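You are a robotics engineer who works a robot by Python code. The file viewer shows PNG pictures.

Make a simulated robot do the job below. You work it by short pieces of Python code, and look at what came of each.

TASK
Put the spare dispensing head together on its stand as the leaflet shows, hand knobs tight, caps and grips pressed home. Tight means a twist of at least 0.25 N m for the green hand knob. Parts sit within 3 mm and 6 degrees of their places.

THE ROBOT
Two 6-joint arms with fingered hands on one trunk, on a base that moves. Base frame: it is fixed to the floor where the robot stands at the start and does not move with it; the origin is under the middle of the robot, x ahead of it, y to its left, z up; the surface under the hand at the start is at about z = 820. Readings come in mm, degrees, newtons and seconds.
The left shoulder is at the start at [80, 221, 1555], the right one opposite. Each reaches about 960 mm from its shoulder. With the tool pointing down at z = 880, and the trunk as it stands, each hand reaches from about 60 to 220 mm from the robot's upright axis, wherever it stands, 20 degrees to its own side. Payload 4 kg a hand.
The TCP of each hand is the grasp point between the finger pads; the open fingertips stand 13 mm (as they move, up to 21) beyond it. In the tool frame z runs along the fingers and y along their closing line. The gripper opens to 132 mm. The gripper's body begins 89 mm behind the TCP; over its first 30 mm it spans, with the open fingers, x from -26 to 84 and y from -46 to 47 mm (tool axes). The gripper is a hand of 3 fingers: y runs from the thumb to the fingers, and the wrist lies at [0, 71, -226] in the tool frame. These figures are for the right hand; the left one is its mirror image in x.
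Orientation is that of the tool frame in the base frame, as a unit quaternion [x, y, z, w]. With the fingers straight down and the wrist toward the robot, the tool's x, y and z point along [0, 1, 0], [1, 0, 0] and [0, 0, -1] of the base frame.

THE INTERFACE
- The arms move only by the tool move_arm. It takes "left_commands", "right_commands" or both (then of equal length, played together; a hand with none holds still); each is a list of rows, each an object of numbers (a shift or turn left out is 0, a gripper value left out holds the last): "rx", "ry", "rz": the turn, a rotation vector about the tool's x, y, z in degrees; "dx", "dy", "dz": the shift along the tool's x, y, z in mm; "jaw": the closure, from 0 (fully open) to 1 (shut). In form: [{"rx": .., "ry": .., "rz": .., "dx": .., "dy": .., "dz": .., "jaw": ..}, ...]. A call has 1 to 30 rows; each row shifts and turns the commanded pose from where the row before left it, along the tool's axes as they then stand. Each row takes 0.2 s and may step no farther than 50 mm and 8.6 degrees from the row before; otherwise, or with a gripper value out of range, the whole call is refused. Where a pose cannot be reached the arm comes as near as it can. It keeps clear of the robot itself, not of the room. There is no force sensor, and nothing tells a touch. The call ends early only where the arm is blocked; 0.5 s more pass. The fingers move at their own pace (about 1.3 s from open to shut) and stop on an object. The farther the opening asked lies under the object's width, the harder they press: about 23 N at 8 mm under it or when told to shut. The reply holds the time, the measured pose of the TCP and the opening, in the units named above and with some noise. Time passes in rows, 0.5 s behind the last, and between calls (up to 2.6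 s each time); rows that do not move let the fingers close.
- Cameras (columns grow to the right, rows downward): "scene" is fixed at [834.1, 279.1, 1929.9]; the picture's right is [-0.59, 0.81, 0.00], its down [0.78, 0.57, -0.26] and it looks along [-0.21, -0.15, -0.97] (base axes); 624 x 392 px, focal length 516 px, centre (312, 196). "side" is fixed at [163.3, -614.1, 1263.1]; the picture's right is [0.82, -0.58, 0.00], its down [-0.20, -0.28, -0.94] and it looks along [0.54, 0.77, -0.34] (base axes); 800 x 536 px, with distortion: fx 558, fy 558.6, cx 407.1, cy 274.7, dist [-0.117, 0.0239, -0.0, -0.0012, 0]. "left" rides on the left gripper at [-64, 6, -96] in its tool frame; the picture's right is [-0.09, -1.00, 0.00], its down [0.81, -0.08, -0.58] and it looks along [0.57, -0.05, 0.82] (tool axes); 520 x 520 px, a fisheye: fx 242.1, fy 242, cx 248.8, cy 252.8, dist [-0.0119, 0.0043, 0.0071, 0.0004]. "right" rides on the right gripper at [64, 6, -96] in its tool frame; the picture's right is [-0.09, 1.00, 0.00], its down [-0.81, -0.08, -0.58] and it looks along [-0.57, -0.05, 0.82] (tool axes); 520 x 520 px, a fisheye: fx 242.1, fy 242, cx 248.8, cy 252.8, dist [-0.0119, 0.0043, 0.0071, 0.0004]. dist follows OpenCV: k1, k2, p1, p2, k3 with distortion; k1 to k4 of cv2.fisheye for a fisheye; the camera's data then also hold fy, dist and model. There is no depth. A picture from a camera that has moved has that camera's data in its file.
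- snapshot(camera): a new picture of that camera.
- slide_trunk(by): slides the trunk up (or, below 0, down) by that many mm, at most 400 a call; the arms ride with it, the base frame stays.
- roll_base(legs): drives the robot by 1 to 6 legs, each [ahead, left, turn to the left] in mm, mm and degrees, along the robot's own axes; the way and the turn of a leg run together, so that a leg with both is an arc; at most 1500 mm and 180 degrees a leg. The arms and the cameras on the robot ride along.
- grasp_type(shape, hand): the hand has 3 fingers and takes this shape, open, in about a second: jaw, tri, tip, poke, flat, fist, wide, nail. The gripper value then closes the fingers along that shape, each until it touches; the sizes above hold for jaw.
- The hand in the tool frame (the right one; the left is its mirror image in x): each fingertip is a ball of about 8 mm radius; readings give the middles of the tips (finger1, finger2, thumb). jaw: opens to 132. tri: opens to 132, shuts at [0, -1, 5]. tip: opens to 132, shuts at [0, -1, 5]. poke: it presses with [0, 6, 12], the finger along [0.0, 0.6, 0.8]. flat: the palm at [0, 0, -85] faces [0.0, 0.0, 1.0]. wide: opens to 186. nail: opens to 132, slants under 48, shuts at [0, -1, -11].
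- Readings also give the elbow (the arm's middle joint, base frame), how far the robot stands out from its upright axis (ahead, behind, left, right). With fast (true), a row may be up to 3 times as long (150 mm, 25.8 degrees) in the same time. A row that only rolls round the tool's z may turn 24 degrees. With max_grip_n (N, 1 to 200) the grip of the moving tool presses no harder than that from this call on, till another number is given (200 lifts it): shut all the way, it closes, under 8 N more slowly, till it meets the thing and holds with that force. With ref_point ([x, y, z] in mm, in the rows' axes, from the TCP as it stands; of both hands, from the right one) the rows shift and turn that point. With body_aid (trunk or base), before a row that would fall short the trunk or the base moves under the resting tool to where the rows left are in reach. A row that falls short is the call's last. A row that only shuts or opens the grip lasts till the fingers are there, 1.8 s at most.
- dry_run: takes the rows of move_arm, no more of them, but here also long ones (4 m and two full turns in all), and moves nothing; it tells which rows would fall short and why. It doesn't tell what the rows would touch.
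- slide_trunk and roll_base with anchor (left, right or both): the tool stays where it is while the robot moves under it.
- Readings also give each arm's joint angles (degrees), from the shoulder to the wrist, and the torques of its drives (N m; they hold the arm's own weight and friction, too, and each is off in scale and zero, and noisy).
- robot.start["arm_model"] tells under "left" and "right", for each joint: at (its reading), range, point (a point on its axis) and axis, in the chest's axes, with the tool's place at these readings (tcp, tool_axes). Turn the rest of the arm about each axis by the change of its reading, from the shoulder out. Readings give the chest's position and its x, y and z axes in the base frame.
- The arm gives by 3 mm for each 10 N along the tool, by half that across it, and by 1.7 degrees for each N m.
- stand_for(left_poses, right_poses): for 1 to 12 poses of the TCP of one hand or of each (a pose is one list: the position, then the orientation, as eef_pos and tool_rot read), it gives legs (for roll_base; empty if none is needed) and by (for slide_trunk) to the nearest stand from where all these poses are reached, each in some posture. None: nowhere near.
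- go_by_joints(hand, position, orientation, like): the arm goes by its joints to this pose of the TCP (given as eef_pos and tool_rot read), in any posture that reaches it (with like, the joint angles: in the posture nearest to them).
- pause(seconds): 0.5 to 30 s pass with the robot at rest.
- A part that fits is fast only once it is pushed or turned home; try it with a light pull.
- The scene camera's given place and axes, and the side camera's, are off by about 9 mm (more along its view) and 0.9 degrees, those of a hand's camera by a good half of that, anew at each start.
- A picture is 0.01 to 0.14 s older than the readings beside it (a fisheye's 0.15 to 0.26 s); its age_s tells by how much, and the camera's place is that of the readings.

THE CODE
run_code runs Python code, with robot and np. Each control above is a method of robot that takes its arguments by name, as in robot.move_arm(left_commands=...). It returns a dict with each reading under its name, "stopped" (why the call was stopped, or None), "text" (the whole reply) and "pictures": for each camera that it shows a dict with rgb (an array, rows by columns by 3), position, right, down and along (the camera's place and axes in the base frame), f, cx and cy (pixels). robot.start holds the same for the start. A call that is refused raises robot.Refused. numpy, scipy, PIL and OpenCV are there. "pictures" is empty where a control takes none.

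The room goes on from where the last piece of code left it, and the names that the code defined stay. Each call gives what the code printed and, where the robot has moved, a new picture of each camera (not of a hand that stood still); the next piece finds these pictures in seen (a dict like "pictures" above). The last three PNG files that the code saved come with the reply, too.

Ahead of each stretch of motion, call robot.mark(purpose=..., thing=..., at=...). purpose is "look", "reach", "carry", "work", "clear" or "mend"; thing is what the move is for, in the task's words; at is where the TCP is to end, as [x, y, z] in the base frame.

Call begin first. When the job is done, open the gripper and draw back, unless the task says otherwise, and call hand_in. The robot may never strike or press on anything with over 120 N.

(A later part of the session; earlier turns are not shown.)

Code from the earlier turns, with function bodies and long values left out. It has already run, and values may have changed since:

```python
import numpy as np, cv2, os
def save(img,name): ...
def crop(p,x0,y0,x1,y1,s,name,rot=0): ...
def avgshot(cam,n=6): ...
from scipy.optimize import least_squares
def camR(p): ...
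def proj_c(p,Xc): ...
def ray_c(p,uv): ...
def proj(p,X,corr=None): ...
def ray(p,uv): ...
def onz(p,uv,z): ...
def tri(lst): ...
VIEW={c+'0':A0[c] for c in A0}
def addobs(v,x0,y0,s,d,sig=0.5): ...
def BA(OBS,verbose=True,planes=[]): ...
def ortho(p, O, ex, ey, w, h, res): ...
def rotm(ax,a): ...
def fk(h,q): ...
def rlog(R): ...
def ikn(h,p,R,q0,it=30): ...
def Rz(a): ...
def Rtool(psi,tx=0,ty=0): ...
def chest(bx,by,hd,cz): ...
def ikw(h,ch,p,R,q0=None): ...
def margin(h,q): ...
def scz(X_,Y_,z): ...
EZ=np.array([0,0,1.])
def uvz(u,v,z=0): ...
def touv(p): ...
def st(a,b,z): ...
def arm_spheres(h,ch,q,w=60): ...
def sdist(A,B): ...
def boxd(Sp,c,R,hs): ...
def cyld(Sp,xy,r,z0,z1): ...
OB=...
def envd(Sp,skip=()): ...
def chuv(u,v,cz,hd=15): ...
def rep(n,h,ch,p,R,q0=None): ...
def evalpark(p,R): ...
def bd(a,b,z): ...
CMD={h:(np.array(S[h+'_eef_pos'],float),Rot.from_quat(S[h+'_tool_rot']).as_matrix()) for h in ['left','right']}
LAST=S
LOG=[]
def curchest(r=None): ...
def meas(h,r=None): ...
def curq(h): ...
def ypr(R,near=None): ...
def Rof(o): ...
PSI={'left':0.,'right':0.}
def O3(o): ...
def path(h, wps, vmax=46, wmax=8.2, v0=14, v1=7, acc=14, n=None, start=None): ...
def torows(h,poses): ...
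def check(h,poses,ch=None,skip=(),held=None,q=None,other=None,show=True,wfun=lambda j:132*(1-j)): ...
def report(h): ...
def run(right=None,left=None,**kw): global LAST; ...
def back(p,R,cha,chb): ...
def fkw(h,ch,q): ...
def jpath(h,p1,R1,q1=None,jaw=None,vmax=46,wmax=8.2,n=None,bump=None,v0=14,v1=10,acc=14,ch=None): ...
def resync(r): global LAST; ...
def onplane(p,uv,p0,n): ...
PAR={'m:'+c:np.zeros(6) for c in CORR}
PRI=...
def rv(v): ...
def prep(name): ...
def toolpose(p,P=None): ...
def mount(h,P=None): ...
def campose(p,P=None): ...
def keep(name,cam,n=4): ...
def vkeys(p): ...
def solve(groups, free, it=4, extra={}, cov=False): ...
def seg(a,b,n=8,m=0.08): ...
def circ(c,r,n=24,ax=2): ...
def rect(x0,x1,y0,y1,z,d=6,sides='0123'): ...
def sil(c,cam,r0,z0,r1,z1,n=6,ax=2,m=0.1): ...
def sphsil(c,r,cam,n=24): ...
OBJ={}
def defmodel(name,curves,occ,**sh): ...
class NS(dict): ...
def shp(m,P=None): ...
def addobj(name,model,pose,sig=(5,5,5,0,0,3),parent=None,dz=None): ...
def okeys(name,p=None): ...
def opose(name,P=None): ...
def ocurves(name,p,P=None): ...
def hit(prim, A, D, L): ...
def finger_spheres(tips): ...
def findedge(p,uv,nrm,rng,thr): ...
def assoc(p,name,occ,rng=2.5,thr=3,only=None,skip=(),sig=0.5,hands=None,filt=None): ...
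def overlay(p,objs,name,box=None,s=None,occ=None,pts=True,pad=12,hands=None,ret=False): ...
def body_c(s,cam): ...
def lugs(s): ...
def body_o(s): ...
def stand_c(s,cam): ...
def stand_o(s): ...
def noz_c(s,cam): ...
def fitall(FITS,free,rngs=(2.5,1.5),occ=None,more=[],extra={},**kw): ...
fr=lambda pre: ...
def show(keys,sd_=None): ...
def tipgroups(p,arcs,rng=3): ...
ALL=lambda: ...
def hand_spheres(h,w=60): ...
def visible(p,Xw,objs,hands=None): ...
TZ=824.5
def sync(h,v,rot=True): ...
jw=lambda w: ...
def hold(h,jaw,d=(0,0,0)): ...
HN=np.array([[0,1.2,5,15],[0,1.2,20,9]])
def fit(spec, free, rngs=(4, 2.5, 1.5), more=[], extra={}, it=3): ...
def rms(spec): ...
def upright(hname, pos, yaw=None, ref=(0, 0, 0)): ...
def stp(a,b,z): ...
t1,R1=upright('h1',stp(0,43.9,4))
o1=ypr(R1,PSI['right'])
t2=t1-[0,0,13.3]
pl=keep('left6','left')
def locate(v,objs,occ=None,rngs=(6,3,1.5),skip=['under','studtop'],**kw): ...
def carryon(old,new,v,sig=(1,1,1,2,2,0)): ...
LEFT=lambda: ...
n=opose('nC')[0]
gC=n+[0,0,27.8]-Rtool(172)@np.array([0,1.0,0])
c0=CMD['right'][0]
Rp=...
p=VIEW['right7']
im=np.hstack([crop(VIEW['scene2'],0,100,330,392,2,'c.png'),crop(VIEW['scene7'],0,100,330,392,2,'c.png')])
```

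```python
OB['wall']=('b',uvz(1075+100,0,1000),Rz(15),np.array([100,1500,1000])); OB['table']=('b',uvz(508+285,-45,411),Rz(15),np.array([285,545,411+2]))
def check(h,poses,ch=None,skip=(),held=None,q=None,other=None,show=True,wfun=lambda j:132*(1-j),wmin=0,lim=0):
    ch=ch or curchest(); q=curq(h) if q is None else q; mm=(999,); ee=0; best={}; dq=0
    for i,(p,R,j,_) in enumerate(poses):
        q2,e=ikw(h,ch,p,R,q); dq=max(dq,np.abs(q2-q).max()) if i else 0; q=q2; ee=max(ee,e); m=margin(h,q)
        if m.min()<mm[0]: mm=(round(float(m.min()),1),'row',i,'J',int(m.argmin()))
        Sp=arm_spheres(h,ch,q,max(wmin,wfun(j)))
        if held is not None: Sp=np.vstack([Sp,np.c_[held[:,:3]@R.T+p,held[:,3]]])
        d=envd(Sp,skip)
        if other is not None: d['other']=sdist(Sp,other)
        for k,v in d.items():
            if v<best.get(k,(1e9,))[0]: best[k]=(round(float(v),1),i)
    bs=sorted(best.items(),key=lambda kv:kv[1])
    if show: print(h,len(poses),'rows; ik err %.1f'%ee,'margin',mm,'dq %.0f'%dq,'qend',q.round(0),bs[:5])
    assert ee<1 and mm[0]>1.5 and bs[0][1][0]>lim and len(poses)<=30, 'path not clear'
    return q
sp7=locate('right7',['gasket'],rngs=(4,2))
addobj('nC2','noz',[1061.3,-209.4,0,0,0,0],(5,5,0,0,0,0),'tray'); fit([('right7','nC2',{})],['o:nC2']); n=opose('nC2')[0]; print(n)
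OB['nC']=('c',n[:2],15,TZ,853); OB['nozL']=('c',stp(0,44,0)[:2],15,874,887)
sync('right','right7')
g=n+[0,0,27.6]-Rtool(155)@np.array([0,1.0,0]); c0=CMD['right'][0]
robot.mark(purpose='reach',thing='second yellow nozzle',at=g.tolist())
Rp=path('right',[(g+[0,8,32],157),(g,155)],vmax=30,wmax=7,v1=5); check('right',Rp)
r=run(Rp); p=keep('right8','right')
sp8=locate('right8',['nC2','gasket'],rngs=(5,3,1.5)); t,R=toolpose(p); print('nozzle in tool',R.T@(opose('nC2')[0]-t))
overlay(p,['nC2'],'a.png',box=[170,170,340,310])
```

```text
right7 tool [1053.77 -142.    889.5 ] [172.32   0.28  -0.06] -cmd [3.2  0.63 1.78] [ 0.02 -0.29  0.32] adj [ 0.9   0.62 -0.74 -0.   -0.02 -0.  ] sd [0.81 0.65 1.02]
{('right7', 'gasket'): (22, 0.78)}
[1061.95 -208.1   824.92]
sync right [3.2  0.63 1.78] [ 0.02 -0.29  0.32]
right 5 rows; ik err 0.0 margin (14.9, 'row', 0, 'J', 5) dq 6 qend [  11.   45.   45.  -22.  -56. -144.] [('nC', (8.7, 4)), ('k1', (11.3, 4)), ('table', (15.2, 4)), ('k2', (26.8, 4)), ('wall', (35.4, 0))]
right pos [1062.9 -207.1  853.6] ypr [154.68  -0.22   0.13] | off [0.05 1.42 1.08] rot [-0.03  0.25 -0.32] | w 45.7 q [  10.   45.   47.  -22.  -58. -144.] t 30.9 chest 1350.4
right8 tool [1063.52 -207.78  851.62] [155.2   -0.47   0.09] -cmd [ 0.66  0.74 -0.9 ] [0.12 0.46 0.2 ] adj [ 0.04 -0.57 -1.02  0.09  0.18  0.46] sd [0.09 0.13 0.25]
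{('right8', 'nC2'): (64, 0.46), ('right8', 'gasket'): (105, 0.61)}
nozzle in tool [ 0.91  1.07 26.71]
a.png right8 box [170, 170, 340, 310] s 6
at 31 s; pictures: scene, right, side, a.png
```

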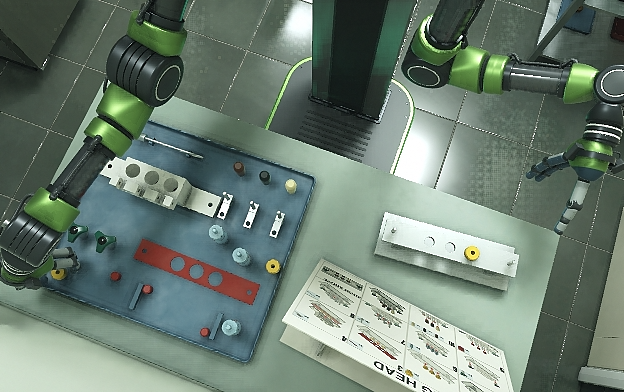

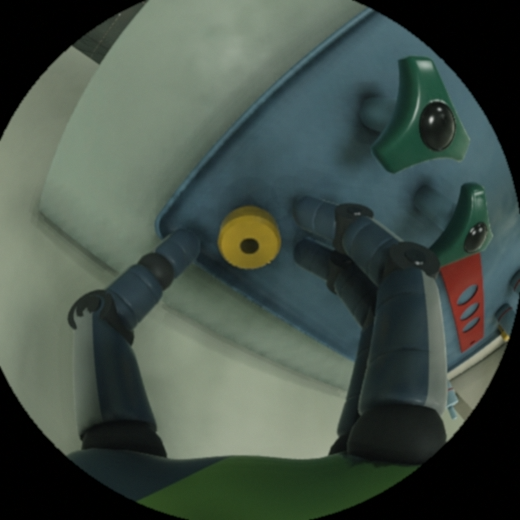

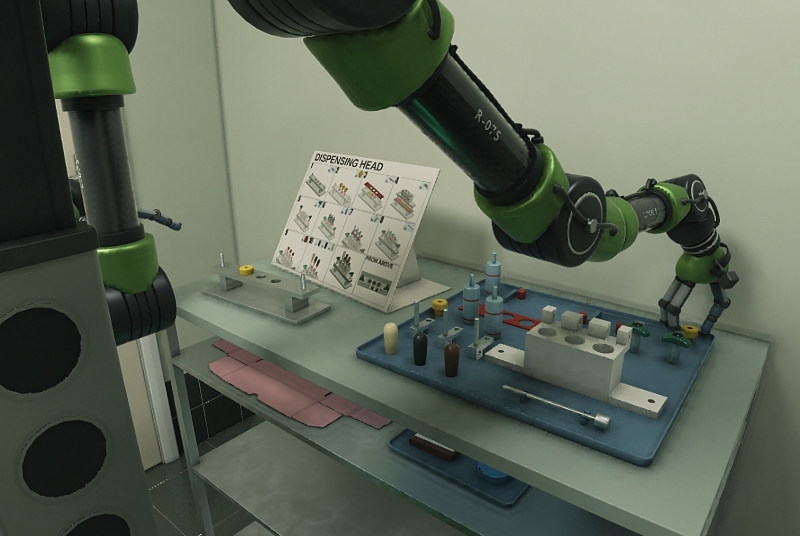

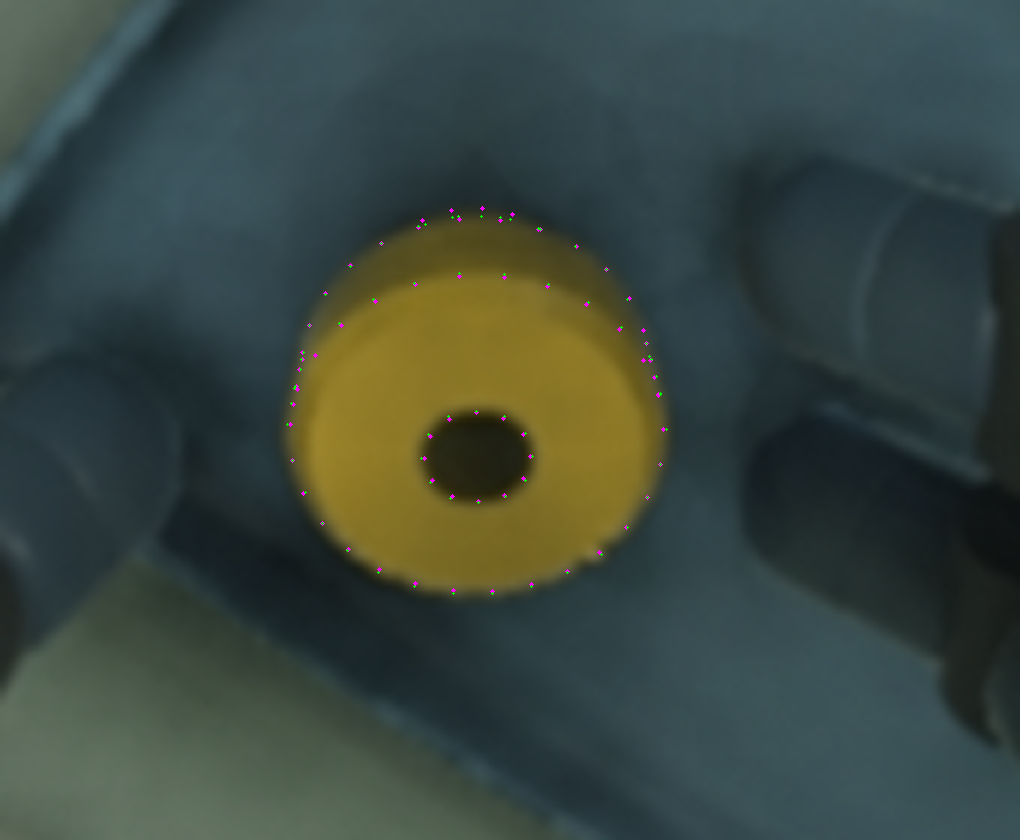

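```python
r=run(hold('right',jw(14)),max_grip_n=10); print(r['right_fingertips'])
assert 20<r['right_width']<30
OB.pop('nC'); c0=CMD['right'][0]
tgt=stp(0,0,27+11)
robot.mark(purpose='carry',thing='second yellow nozzle',at=tgt.tolist())
Rp=path('right',[(c0+[-3,2,45],156),([1000,-140,955],160),([860,20,985],178),([660,255,970],205),(tgt+[8,-14,20],214),(tgt,215)]); check('right',Rp,held=HN,other=LEFT(),wmin=24)
r=run(Rp); print(r['right_fingertips'])
p=keep('right9','right'); pl=keep('left9','left')
addobj('h2','noz',[1.0,.5,-26.5,0,0,0],(2,2,2,4,4,0),'right9')
addobj('N1','noz',[0,43.9,-15.8,0,0,0],(1.5,1.5,3,0,0,0),'stand')
sp=locate('right9',['stand'],['stand','h2','N1'])+locate('left9',['stand'],['stand','h2','N1'],hands=[pl,p])
sp2=[('right9','h2',{}),('left9','h2',dict(hands=[pl,p])),('right9','N1',dict(occ=['N1','h2','stand'])),('left9','N1',dict(occ=['N1','h2','stand'],hands=[pl,p]))]
G,sd_=fit(sp2,['o:h2','o:N1']); show(['o:h2','o:N1'],sd_); rms(sp2)
print('nozzle bottom - hole',opose('h2')[0]-stp(0,0,0))
overlay(p,['stand','h2','N1'],'a.png',box=[190,90,330,320])
overlay(pl,['stand','h2','N1'],'b.png',box=[240,220,330,320],hands=[pl,p])
```

```text
right pos [1062.7 -207.1  853.4] ypr [154.68  -0.22   0.13] | off [-0.15  1.42  0.88] rot [-0.03  0.25 -0.32] | w 23.6 q [  10.   45.   47.  -22.  -58. -144.] t 32.1 chest 1350.4
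[[11.0, 18.8, 5.0], [-11.9, 18.7, 5.4], [0.3, -18.9, 2.4]]
right 23 rows; ik err 0.0 margin (17.3, 'row', 8, 'J', 5) dq 11 qend [ -63.   43.   59.  -28.  -73. -135.] [('stand', (9.4, 22)), ('table', (19.4, 0)), ('k1', (19.9, 0)), ('nozL', (20.8, 22)), ('p2', (34.8, 10))]
right pos [546.8 427.2 914.3] ypr [214.72   0.15  -0.21] | off [1.66 2.53 1.86] rot [ 0.26 -0.   -0.28] | w 23.3 q [ -64.   43.   59.  -28.  -73. -135.] t 38.0 chest 1350.3
[[12.4, 17.8, 3.3], [-11.9, 18.7, 5.4], [0.3, -18.9, 2.4]]
right9 tool [546.35 428.2  912.97] [214.83  -0.11  -0.14] -cmd [1.2  3.53 0.52] [ 0.05  0.17 -0.17] adj [-0.78  0.9  -1.18 -0.12  0.12  0.08] sd [0.1  0.13 0.22]
{('right9', 'stand'): (91, 0.41)}
left9 tool [367.48 523.55 935.6 ] [209.93  32.03  18.38] -cmd [-0.42  0.7  -3.66] [0.03 0.08 0.  ] adj [-0.14 -0.03 -1.84  0.    0.04  0.03] sd [0.42 0.26 0.41]
{('left9', 'stand'): (144, 0.35)}
o:h2 [  0.71   0.43 -25.8   -0.18   2.19   0.  ] [0.23 0.17 0.13 0.35 0.56]
o:N1 [  0.72  43.5  -15.61   0.     0.     0.  ] [0.09 0.12 0.1 ]
{('right9', 'h2'): (45, 0.57), ('left9', 'h2'): (48, 0.43), ('right9', 'N1'): (36, 0.49), ('left9', 'N1'): (55, 0.23)}
nozzle bottom - hole [ 0.78  2.8  12.72]
a.png right9 box [190, 90, 330, 320] s 4
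b.png left9 box [240, 220, 330, 320] s 10
at 38 s; pictures: scene, right, side, a.png, b.png
```

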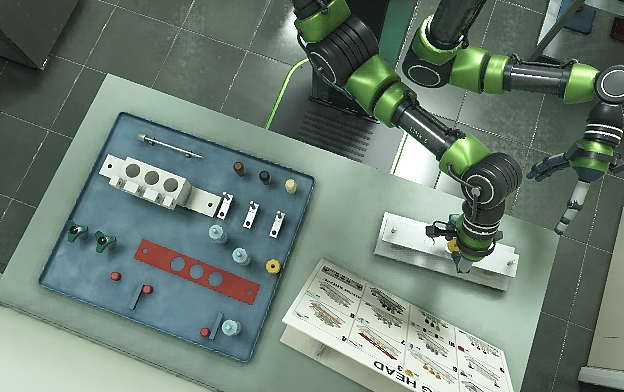

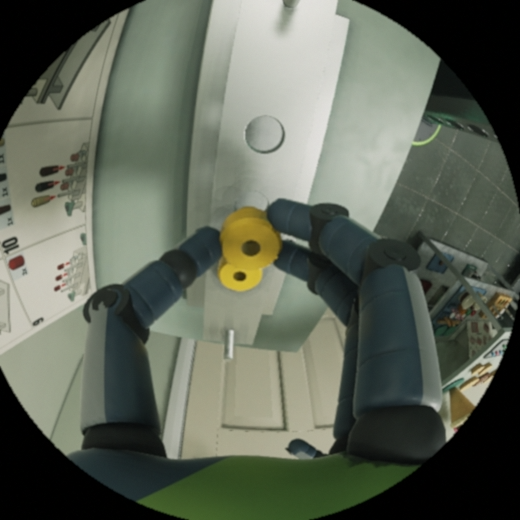

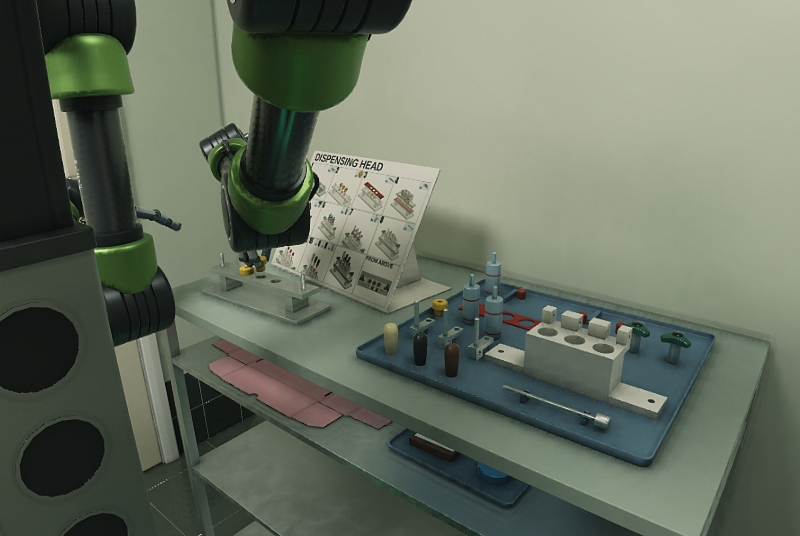

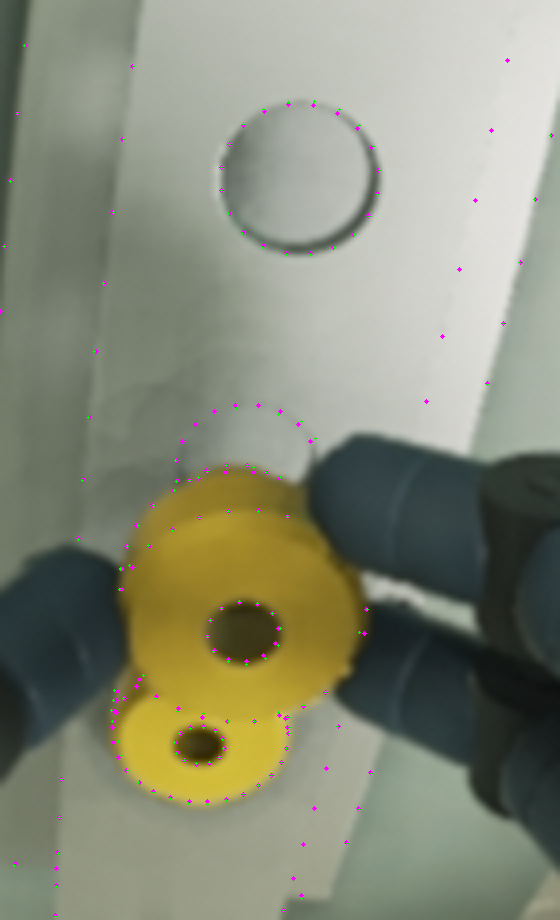

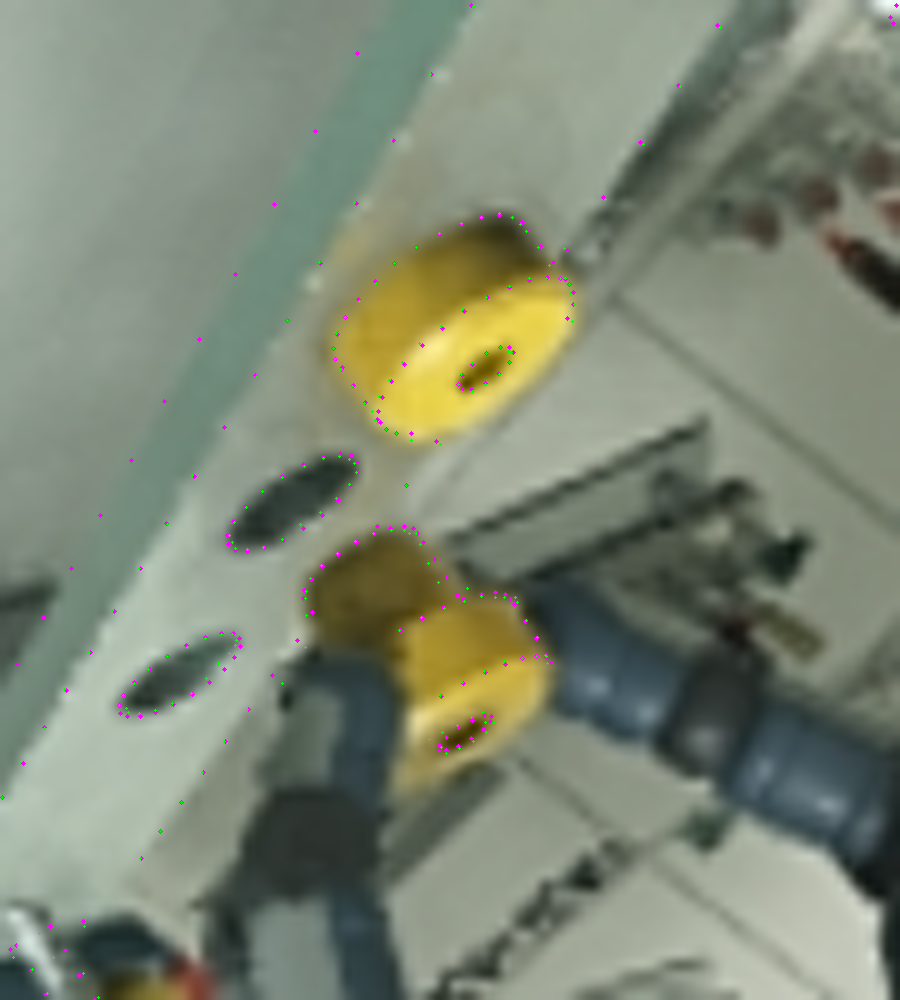

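```python
sync('right','right9')
t1,R1=upright('h2',stp(0,0,4)); o1=ypr(R1,PSI['right']); t2=t1-[0,0,13.8]; print(t1,o1,t2)
Rp=path('right',[(t1,o1),(t2,o1)],vmax=6,wmax=2,v0=5,v1=4); check('right',Rp,wmin=24)
r=run(Rp); p=keep('right10','right')
carryon('h2','h2b','right10'); locate('right10',['stand'],['stand','h2b','N1'])
fit([('right10','h2b',{})],['o:h2b'],(2,1.5)); print(PAR['o:h2b'],opose('h2b')[0]-stp(0,0,0))
```

```text
sync right [1.2  3.53 0.52] [ 0.05  0.17 -0.17]
[546.24 426.05 904.19] [214.83  -2.19   0.18] [546.24 426.05 890.39]
right 4 rows; ik err 0.0 margin (37.1, 'row', 0, 'J', 5) dq 1 qend [ -63.   45.   53.  -26.  -70. -134.] [('stand', (2.3, 3)), ('nozL', (19.1, 3)), ('table', (52.3, 3)), ('studR', (89.4, 3)), ('studL', (103.5, 3))]
right pos [546.7 427.2 898.2] ypr [214.82  -2.15   0.09] | off [0.46 1.15 7.81] rot [ 0.1   0.02 -0.01] | w 24.1 q [ -63.   44.   55.  -27.  -72. -134.] t 39.1 chest 1350.0
right10 tool [546.35 426.64 897.44] [214.9   -2.31   0.27] -cmd [0.1  0.59 7.04] [-0.14  0.05  0.08] adj [ 0.32 -0.4  -1.01 -0.21  0.05  0.03] sd [0.08 0.1  0.19]
{('right10', 'stand'): (96, 0.4)}
[  0.57   0.71 -25.12   2.42   2.53   0.  ] [ 0.38  0.39 -2.08]
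at 39 s; pictures: scene, right, side
```

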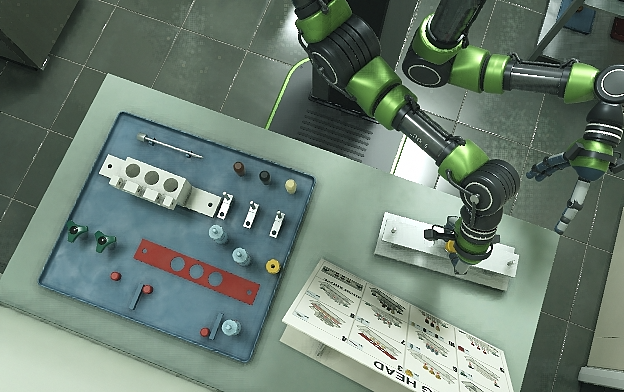

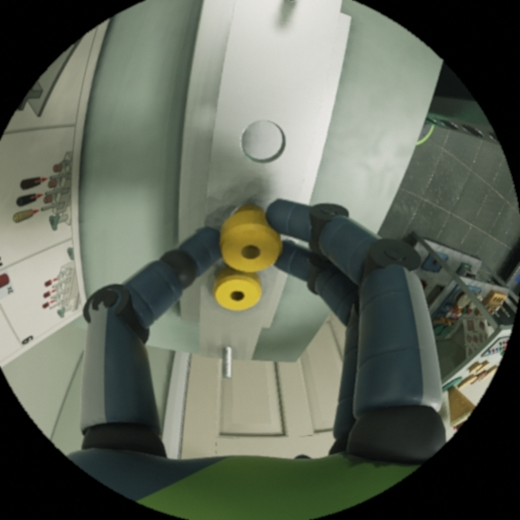

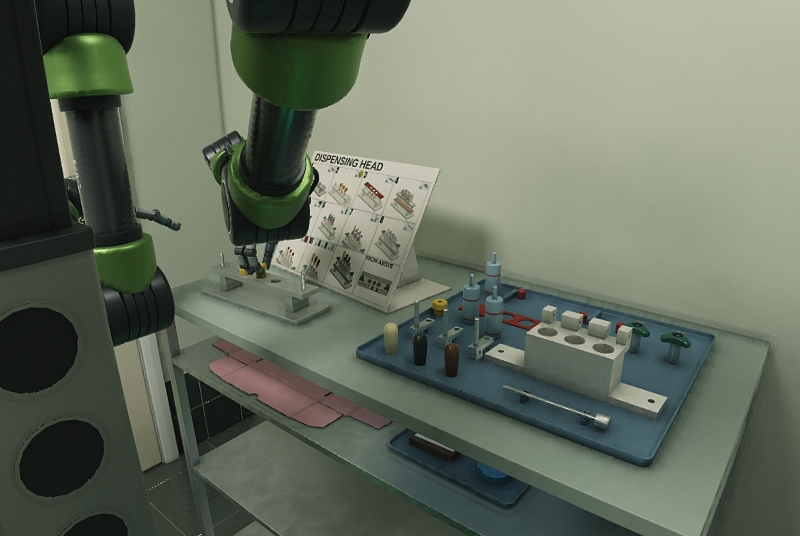

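```python
pl=keep('left10','left'); p=VIEW['right10']; print(LAST['text'])
locate('left10',['stand'],['stand','h2b','N1'],hands=[pl,p])
PRI['o:h2b']=(PAR['o:h2b'].copy(),np.array([2,2,2,6,6,0.]))
sp2=[('right10','h2b',{}),('left10','h2b',dict(hands=[pl,p],occ=['h2b','N1','stand']))]
G,sd_=fit(sp2,['o:h2b']); show(['o:h2b'],sd_); rms(sp2); print(opose('h2b')[0]-stp(0,0,0),opose('h2b')[1][:,2])
overlay(p,['stand','h2b','N1'],'a.png',box=[205,180,300,290])
overlay(pl,['stand','h2b','N1'],'b.png',box=[250,235,310,305],hands=[pl,p],s=14)
crop(pl,250,235,310,305,14,'c.png')
```

```text
time: 39.1
left_eef_pos: [366.9, 523.3, 936.7]
left_tool_rot: [0.821, -0.475, 0.274, -0.159]
left_width: 132.2
left_shape: jaw
left_fingertips: [[-12.1, 74.4, 4.9], [12.6, 73.7, 4.8], [-0.2, -74.5, 3.8]]
left_joint angles: [87.9, -10.1, 0.0, 124.4, 72.8, -91.0, 133.2]
left_joint torques: [-1.98, 5.23, -0.01, 7.42, 0.47, 0.64, -0.08]
left_elbow: [259.2, 167.2, 972.6]
right_eef_pos: [546.7, 427.2, 898.2]
right_tool_rot: [0.886, -0.463, -0.008, 0.017]
right_width: 24.1
right_shape: jaw
right_fingertips: [[11.8, 17.9, 3.1], [-11.9, 18.7, 5.4], [0.3, -18.9, 2.4]]
right_joint angles: [-63.1, 44.5, 0.0, 54.7, -26.6, -71.7, -134.2]
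right_joint torques: [3.37, 14.71, -0.55, 5.09, -0.58, -0.43, -0.11]
right_elbow: [424.8, 53.1, 1110.7]
right joints allow a turn about the tool's z of: [40.0, -30.0]
trunk travel left (down, up): [-602.0, 238.0]
robot x, y, heading: [232.7, -39.7, 15.3]
stands out: [491.0, 290.0, 611.0, 319.0]
chest position: [230.9, -37.2, 1350.0]
chest axes: [[0.9645, 0.264, -0.0003], [-0.264, 0.9645, -0.0019], [-0.0002, 0.0019, 1.0]]
left10 tool [367.2  523.1  935.93] [209.92  32.09  18.32] -cmd [-0.7   0.25 -3.33] [0.1  0.06 0.02] adj [ 0.45  0.34 -0.67  0.03  0.06  0.02] sd [0.44 0.26 0.43]
{('left10', 'stand'): (119, 0.37)}
o:h2b [  1.7    2.86 -23.93   7.15  -0.21   0.  ] [0.22 0.19 0.14 0.37 0.52]
{('right10', 'h2b'): (49, 0.5), ('left10', 'h2b'): (39, 0.34)}
[ 0.72 -1.99 -0.83] [-0.04  0.13  0.99]
a.png right10 box [205, 180, 300, 290] s 10
b.png left10 box [250, 235, 310, 305] s 14
at 39 s; pictures: a.png, b.png, c.png
```

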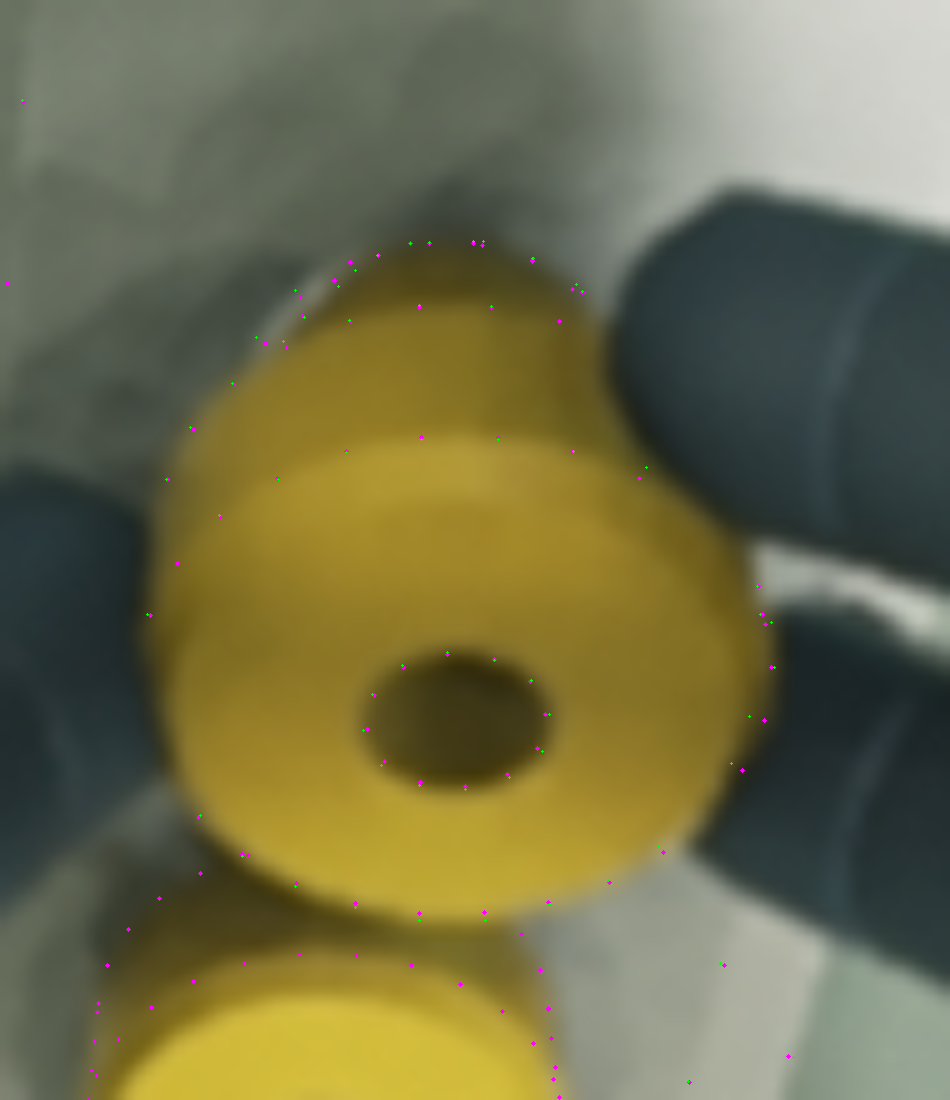

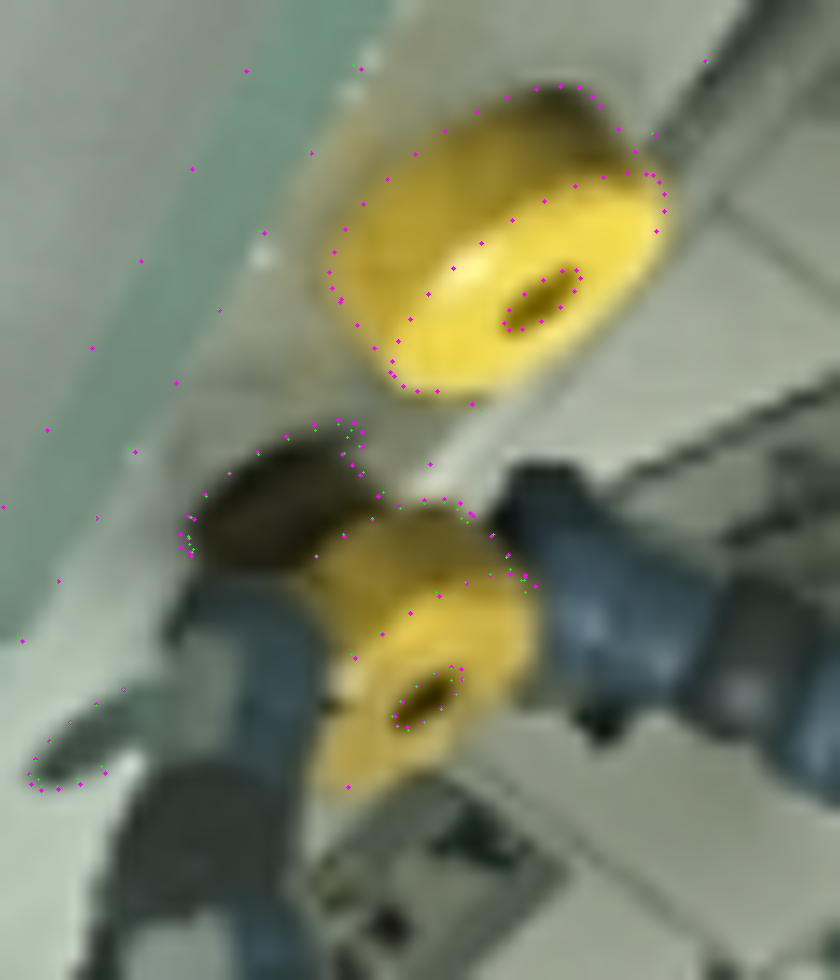

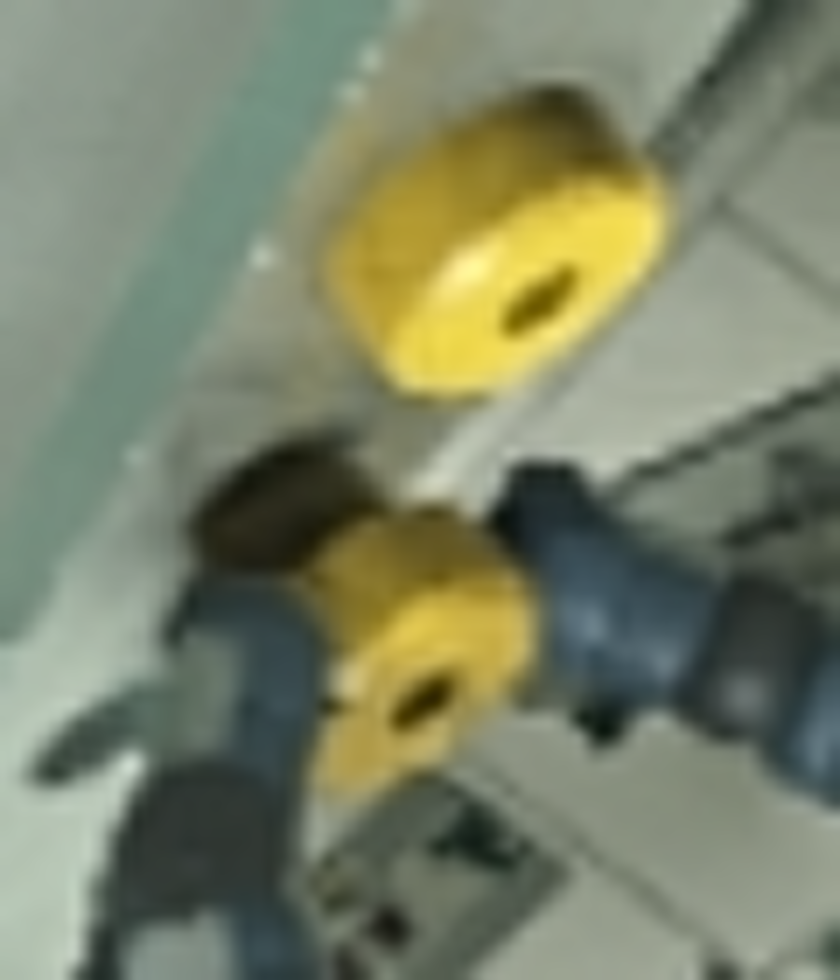

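```python
def Tm(t,R): M=np.eye(4); M[:3,:3]=R; M[:3,3]=t; return M
def synced(v,dt,dr): t,R=VIEW[v]['cmd']; return Tm(t+np.array(dt),rv(np.array(dr,float))@R)
segs=[('right3',[-2.37,-.62,1.92],[.16,.08,-.2],['right4','right5']),('right5',[-.58,.78,-2.92],[.07,.01,-.24],['right6','right7']),('right7',[3.2,.63,1.78],[.02,-.29,.32],['right8','right9']),('right9',[1.2,3.53,.52],[.05,.17,-.17],['right10'])]
REL={'right3':np.eye(4)}
for v,dt,dr,l in segs:
    for w in l: REL[w]=REL[v]@np.linalg.inv(synced(v,dt,dr))@Tm(*VIEW[w]['cmd'])
def chainfit(vs,show=True):
    t0,R0=toolpose(VIEW['right3'])
    def f(x):
        M0=Tm(t0+x[:3],rv(x[3:])@R0); out=[]
        for v in vs: M=M0@REL[v]; t,R=toolpose(VIEW[v]); out.append(np.r_[t-M[:3,3],np.degrees(rlog(R@M[:3,:3].T))*3])
        return np.concatenate(out)
    s=least_squares(f,np.zeros(6)); M0=Tm(t0+s.x[:3],rv(s.x[3:])@R0)
    if show:
        print(s.x)
        for v in REL:
            M=M0@REL[v]; t,R=toolpose(VIEW[v]); print(v,'vis-cmd',t-M[:3,3],np.degrees(rlog(R@M[:3,:3].T)),'read-cmd',VIEW[v]['tool'][0]-M[:3,3],np.degrees(rlog(VIEW[v]['tool'][1]@M[:3,:3].T)))
    return M0
M0=chainfit([v for v in REL if v!='right10'])
for r_,_ in LOG: print(r_['time'],r_['chest position'],np.array(r_['chest axes'])[2],r_['right_joint torques'])
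```

```text
[ 0.24  0.5  -2.27 -0.07  0.03  0.01]
right3 vis-cmd [-0.24 -0.5   2.27] [ 0.07 -0.03 -0.01] read-cmd [-0.02 -0.43  1.02] [ 0.12 -0.01  0.  ]
right4 vis-cmd [ 0.23 -0.11 -0.13] [0.05 0.27 0.17] read-cmd [-0.32  0.31 -0.14] [0.13 0.28 0.17]
right5 vis-cmd [-1.01  0.19 -0.33] [ 0.12  0.04 -0.2 ] read-cmd [-0.25  0.1   1.89] [ 0.15 -0.01 -0.36]
right6 vis-cmd [0.14 0.15 0.05] [-0.03 -0.02  0.03] read-cmd [0.44 0.27 0.24] [ 0.02 -0.1  -0.25]
right7 vis-cmd [-0.02 -1.01 -0.17] [ 0.13 -0.24  0.12] read-cmd [-1.79 -1.21  0.92] [ 0.18 -0.21  0.09]
right8 vis-cmd [ 0.94 -0.17 -1.2 ] [0.26 0.22 0.31] read-cmd [0.32 0.51 0.78] [ 0.11  0.01 -0.21]
right9 vis-cmd [-0.04  1.45 -0.49] [ 0.19 -0.07 -0.06] read-cmd [0.42 0.45 0.85] [ 0.39 -0.25 -0.17]
right10 vis-cmd [0.09 2.11 6.55] [ 0.04 -0.02  0.02] read-cmd [0.44 2.67 7.31] [ 0.28 -0.05 -0.07]
6.8 [2.9, 0.4, 1553.9] [0. 0. 1.] [1.35, 14.86, -0.65, 8.65, -0.53, 0.27, 0.12]
13.8 [234.6, -38.2, 1351.1] [0. 0. 1.] [1.93, 14.73, -0.1, 9.09, -0.46, 0.21, 0.16]
15.1 [234.6, -38.2, 1351.1] [0. 0. 1.] [1.89, 14.67, -0.75, 8.96, -0.56, 0.12, 0.16]
20.8 [232.3, -36.6, 1350.2] [0. 0. 1.] [2.49, 22.5, -0.05, 9.38, -0.29, 0.31, 0.12]
22.3 [232.0, -36.7, 1350.2] [0. 0. 1.] [2.51, 24.22, -0.33, 9.39, -0.77, 0.49, 0.08]
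23.7 [232.4, -36.5, 1350.2] [0. 0. 1.] [1.47, 23.76, -0.28, 9.44, -0.33, 0.38, 0.18]
29.1 [235.1, -36.4, 1350.4] [0. 0. 1.] [1.13, 20.74, -0.73, 9.87, -0.28, 0.59, 0.2]
30.9 [235.2, -36.6, 1350.4] [0. 0. 1.] [1.43, 22.1, -0.43, 9.18, -0.42, 0.54, 0.17]
32.1 [235.2, -36.6, 1350.4] [0. 0. 1.] [1.76, 20.69, -0.89, 9.87, -0.3, 0.42, 0.1]
38.0 [233.8, -36.2, 1350.3] [0. 0. 1.] [1.69, 20.76, -0.52, 9.65, -0.32, 0.3, 0.12]
39.1 [230.9, -37.2, 1350.0] [-0.  0.  1.] [3.37, 14.71, -0.55, 5.09, -0.58, -0.43, -0.11]
at 39 s; pictures: none, as the robot has not moved
```

```python
def flow(a,b,box):
    x0,y0,x1,y1=box; A=cv2.cvtColor(a,cv2.COLOR_RGB2GRAY)[y0:y1,x0:x1].astype(np.float32); B=cv2.cvtColor(b,cv2.COLOR_RGB2GRAY)[y0:y1,x0:x1].astype(np.float32)
    W=np.eye(2,3,dtype=np.float32); cv2.findTransformECC(A,B,W,cv2.MOTION_TRANSLATION,(3,100,1e-6)); return W[:,2]
q=robot.snapshot(camera='right'); pq=q['pictures']['right']
print(list(LAST['pictures']),pq['position'],pq['age_s'],VIEW['right10']['position'],VIEW['right10']['age_s'])
box=(225,100,305,180)
print(flow(VIEW['right10']['rgb'],pq['rgb'],box))
for (r_,_),v,box in [(LOG[3],'right5',(240,40,330,170)),(LOG[4],'right6',(240,40,350,180)),(LOG[9],'right9',(225,100,305,180)),(LOG[10],'right10',(225,100,305,180)),(LOG[6],'right7',(160,70,250,150))]:
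    if 'right' in r_['pictures']:
        a=r_['pictures']['right']; print(v,a['age_s'],a['position'],VIEW[v]['position'],flow(a['rgb'],VIEW[v]['rgb'],box))
```

```text
[] [579.9 373.2 995.4] 0.182 [579.9 373.2 995.4] 0.182
[0.01 0.  ]
at 39 s; pictures: none, as the robot has not moved
```

```python
M=M0@REL['right10']; CMD['right']=(M[:3,3].copy(),M[:3,:3].copy())
robot.mark(purpose='mend',thing='second yellow nozzle',at=stp(0,0,27).tolist())
t1,R1=upright('h2b',stp(0,0,3)); o1=ypr(R1,PSI['right']); print(t1,o1,CMD['right'][0])
c0=CMD['right'][0]
Rp=path('right',[(c0+[0,0,10],None),(t1,o1)],vmax=8,wmax=3,v0=6,v1=4); check('right',Rp,wmin=24)
r=run(Rp); pa=keep('right11a','right',2)
r=robot.pause(seconds=0.5); LAST=r; report('right')
p=keep('right11','right'); pl=keep('left11','left')
print('settling shift px',flow(pa['rgb'],p['rgb'],(215,60,330,170)))
def inhand(hn,old,v,lv,occ,ref=(0,0,0),land=['stand'],skip=(),sig=(2,2,2,5,5,0),rngs=(4,2.5,1.5)):
    p=VIEW[v]; addobj(hn,OBJ[old]['model'],PAR['o:'+old].copy(),sig,v); occ=occ+[hn]
    sp=locate(v,land,occ); sp2=[(v,hn,dict(occ=occ,skip=skip))]
    if lv: pl=VIEW[lv]; sp+=locate(lv,land,occ,hands=[pl,p]); sp2.append((lv,hn,dict(hands=[pl,p],occ=occ,skip=skip)))
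    G,sd_=fit(sp2,['o:'+hn],rngs); show(['o:'+hn],sd_); rms(sp2)
    t,R=opose(hn); ts,Rs=opose('stand'); print(hn,'in stand frame',Rs.T@(t+R@np.array(ref,float)-ts),'tilt',np.degrees(Rs.T@R[:,2])[:2],'yaw',np.degrees(np.arctan2((Rs.T@R)[1,0],(Rs.T@R)[0,0])))
    return sp+sp2
sp11=inhand('h2c','h2b','right11','left11',['stand','N1'],land=['stand','N1'])
overlay(p,['stand','h2c','N1'],'a.png',box=[205,180,300,290])
overlay(pl,['stand','h2c','N1'],'b.png',box=[250,235,310,305],hands=[pl,p],s=14)
```

```text
[546.54 425.49 901.55] [215.05   0.21  -7.15] [546.26 424.53 890.89]
right 4 rows; ik err 0.0 margin (37.2, 'row', 1, 'J', 5) dq 4 qend [ -61.   39.   64.  -22.  -69. -134.] [('stand', (10.6, 0)), ('nozL', (21.3, 3)), ('table', (60.6, 0)), ('studR', (84.4, 3)), ('studL', (104.5, 3))]
right pos [547.5 424.3 903.2] ypr [214.71   0.13  -6.93] | off [ 0.96 -1.19  1.65] rot [-0.23 -0.06 -0.33] | w 21.2 q [ -62.   39.   65.  -23.  -70. -134.] t 40.3 chest 1350.7
right pos [547.5 424.5 903.3] ypr [214.71   0.07  -7.03] | off [ 0.96 -0.99  1.75] rot [-0.17  0.04 -0.33] | w 21.2 q [ -62.   39.   65.  -23.  -70. -134.] t 40.8 chest 1350.7
settling shift px [ 0.58 -0.7 ]
right11 tool [547.31 425.8  901.29] [214.95   0.04  -6.94] -cmd [ 0.77  0.31 -0.26] [-0.26  0.02 -0.09] adj [-0.29  1.21 -1.99 -0.13  0.03  0.12] sd [0.08 0.11 0.14]
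{('right11', 'stand'): (95, 0.39), ('right11', 'N1'): (44, 0.52)}
left11 tool [367.62 523.67 935.62] [209.93  32.03  18.34] -cmd [-0.27  0.81 -3.64] [0.06 0.1  0.01] adj [ 0.62  1.3  -0.42  0.03  0.06  0.05] sd [0.39 0.25 0.37]
{('left11', 'stand'): (124, 0.35), ('left11', 'N1'): (55, 0.22)}
o:h2c [  1.45   1.97 -25.52   4.62  -0.64   0.  ] [0.19 0.17 0.14 0.33 0.47]
{('right11', 'h2c'): (45, 0.39), ('left11', 'h2c'): (48, 0.66)}
h2c in stand frame [0.74 1.04 1.27] tilt [ 1.18 -2.08] yaw -164.76674676521276
a.png right11 box [205, 180, 300, 290] s 10
b.png left11 box [250, 235, 310, 305] s 14
at 41 s; pictures: scene, right, side, a.png, b.png
```

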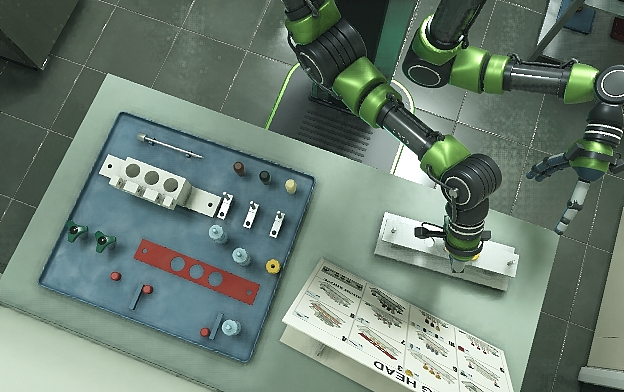

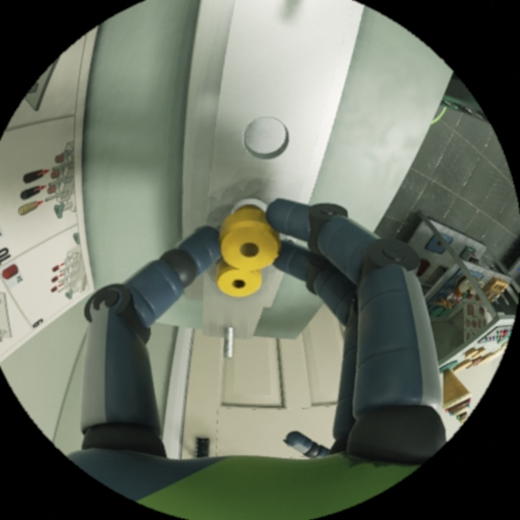

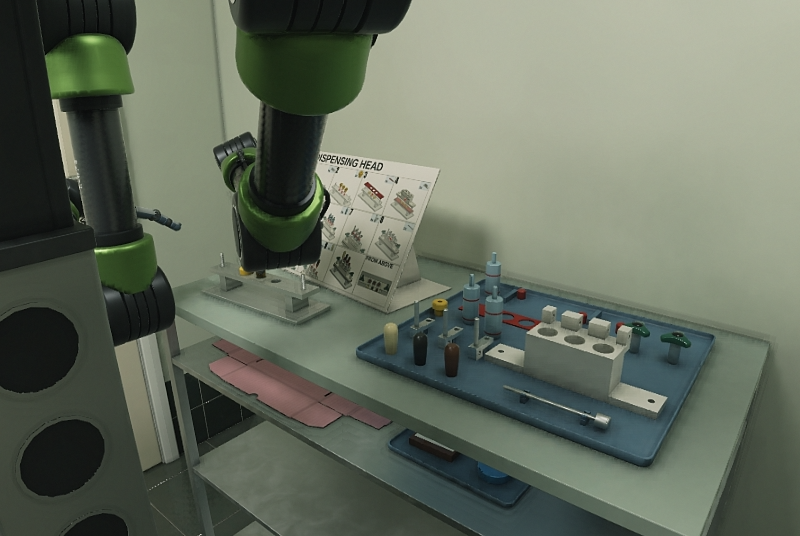

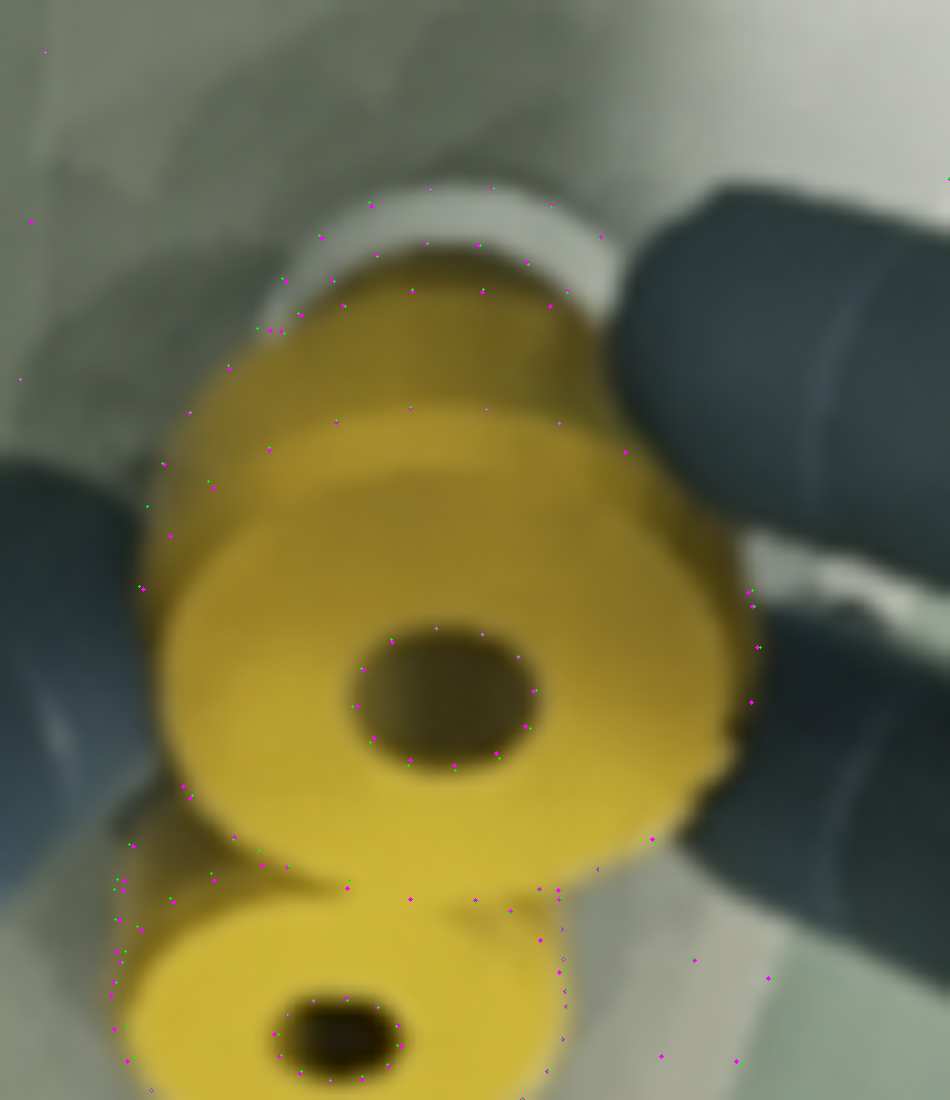

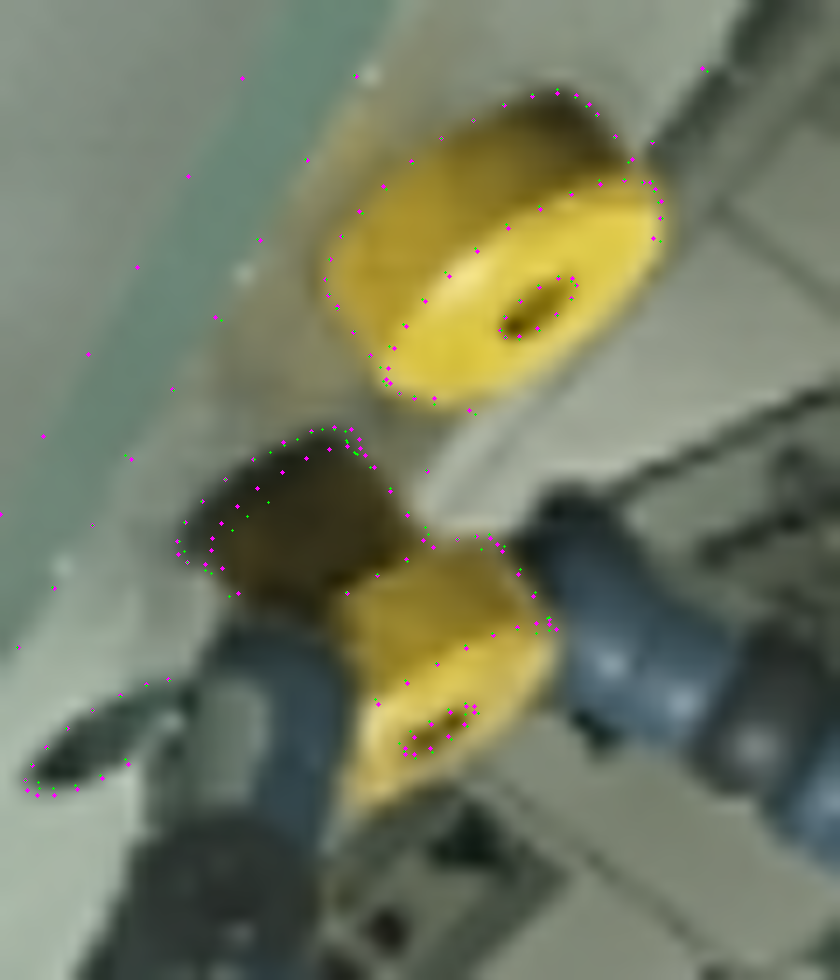

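```python
def settle(t=0.5):
    global LAST
    LAST=robot.pause(seconds=t); return LAST
def sv(a,b,z=0): return opose('stand')[1]@np.array([a,b,z],float)
c0=CMD['right'][0]
robot.mark(purpose='carry',thing='second yellow nozzle',at=(c0+sv(-.5,-.6,-10.5)).tolist())
Rp=path('right',[(c0+sv(-.5,-.6,-1),None),(c0+sv(-.5,-.6,-10.5),None)],vmax=5,v0=3,v1=4); check('right',Rp,wmin=24,lim=-1)
r=run(Rp); settle(); p=keep('right12','right'); pl=keep('left12','left')
sp12=inhand('h2d','h2c','right12','left12',['stand','N1'],land=['stand','N1'],skip=['bot','stem'])
```

```text
right 3 rows; ik err 0.0 margin (38.0, 'row', 0, 'J', 5) dq 1 qend [ -61.   39.   63.  -23.  -67. -134.] [('stand', (2.2, 2)), ('nozL', (19.9, 2)), ('table', (52.2, 2)), ('studR', (74.7, 2)), ('studL', (105.2, 0))]
right pos [547.2 424.3 891.8] ypr [214.71   0.07  -7.03] | off [ 0.92 -0.45  0.75] rot [-0.17  0.04 -0.33] | w 21.2 q [ -62.   38.   64.  -23.  -68. -133.] t 41.9 chest 1350.7
right12 tool [547.34 425.34 890.57] [214.94   0.04  -6.93] -cmd [ 1.06  0.59 -0.48] [-0.27  0.02 -0.1 ] adj [ 0.1   0.51 -1.   -0.13  0.07  0.13] sd [0.07 0.12 0.13]
{('right12', 'stand'): (82, 0.37), ('right12', 'N1'): (55, 0.48)}
left12 tool [367.78 523.4  935.59] [209.94  32.03  18.33] -cmd [-0.12  0.55 -3.66] [0.07 0.11 0.02] adj [ 0.67  1.09 -0.35  0.05  0.06  0.07] sd [0.4  0.26 0.37]
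{('left12', 'stand'): (106, 0.35), ('left12', 'N1'): (55, 0.23)}
o:h2d [  1.33   1.57 -25.59   3.92  -0.43   0.  ] [0.37 0.31 0.18 0.54 0.83]
{('right12', 'h2d'): (39, 0.38), ('left12', 'h2d'): (32, 0.58)}
h2d in stand frame [ 0.62  1.02 -9.47] tilt [ 1.17 -2.8 ] yaw -164.7861609242155
at 42 s; pictures: scene, right, side
```

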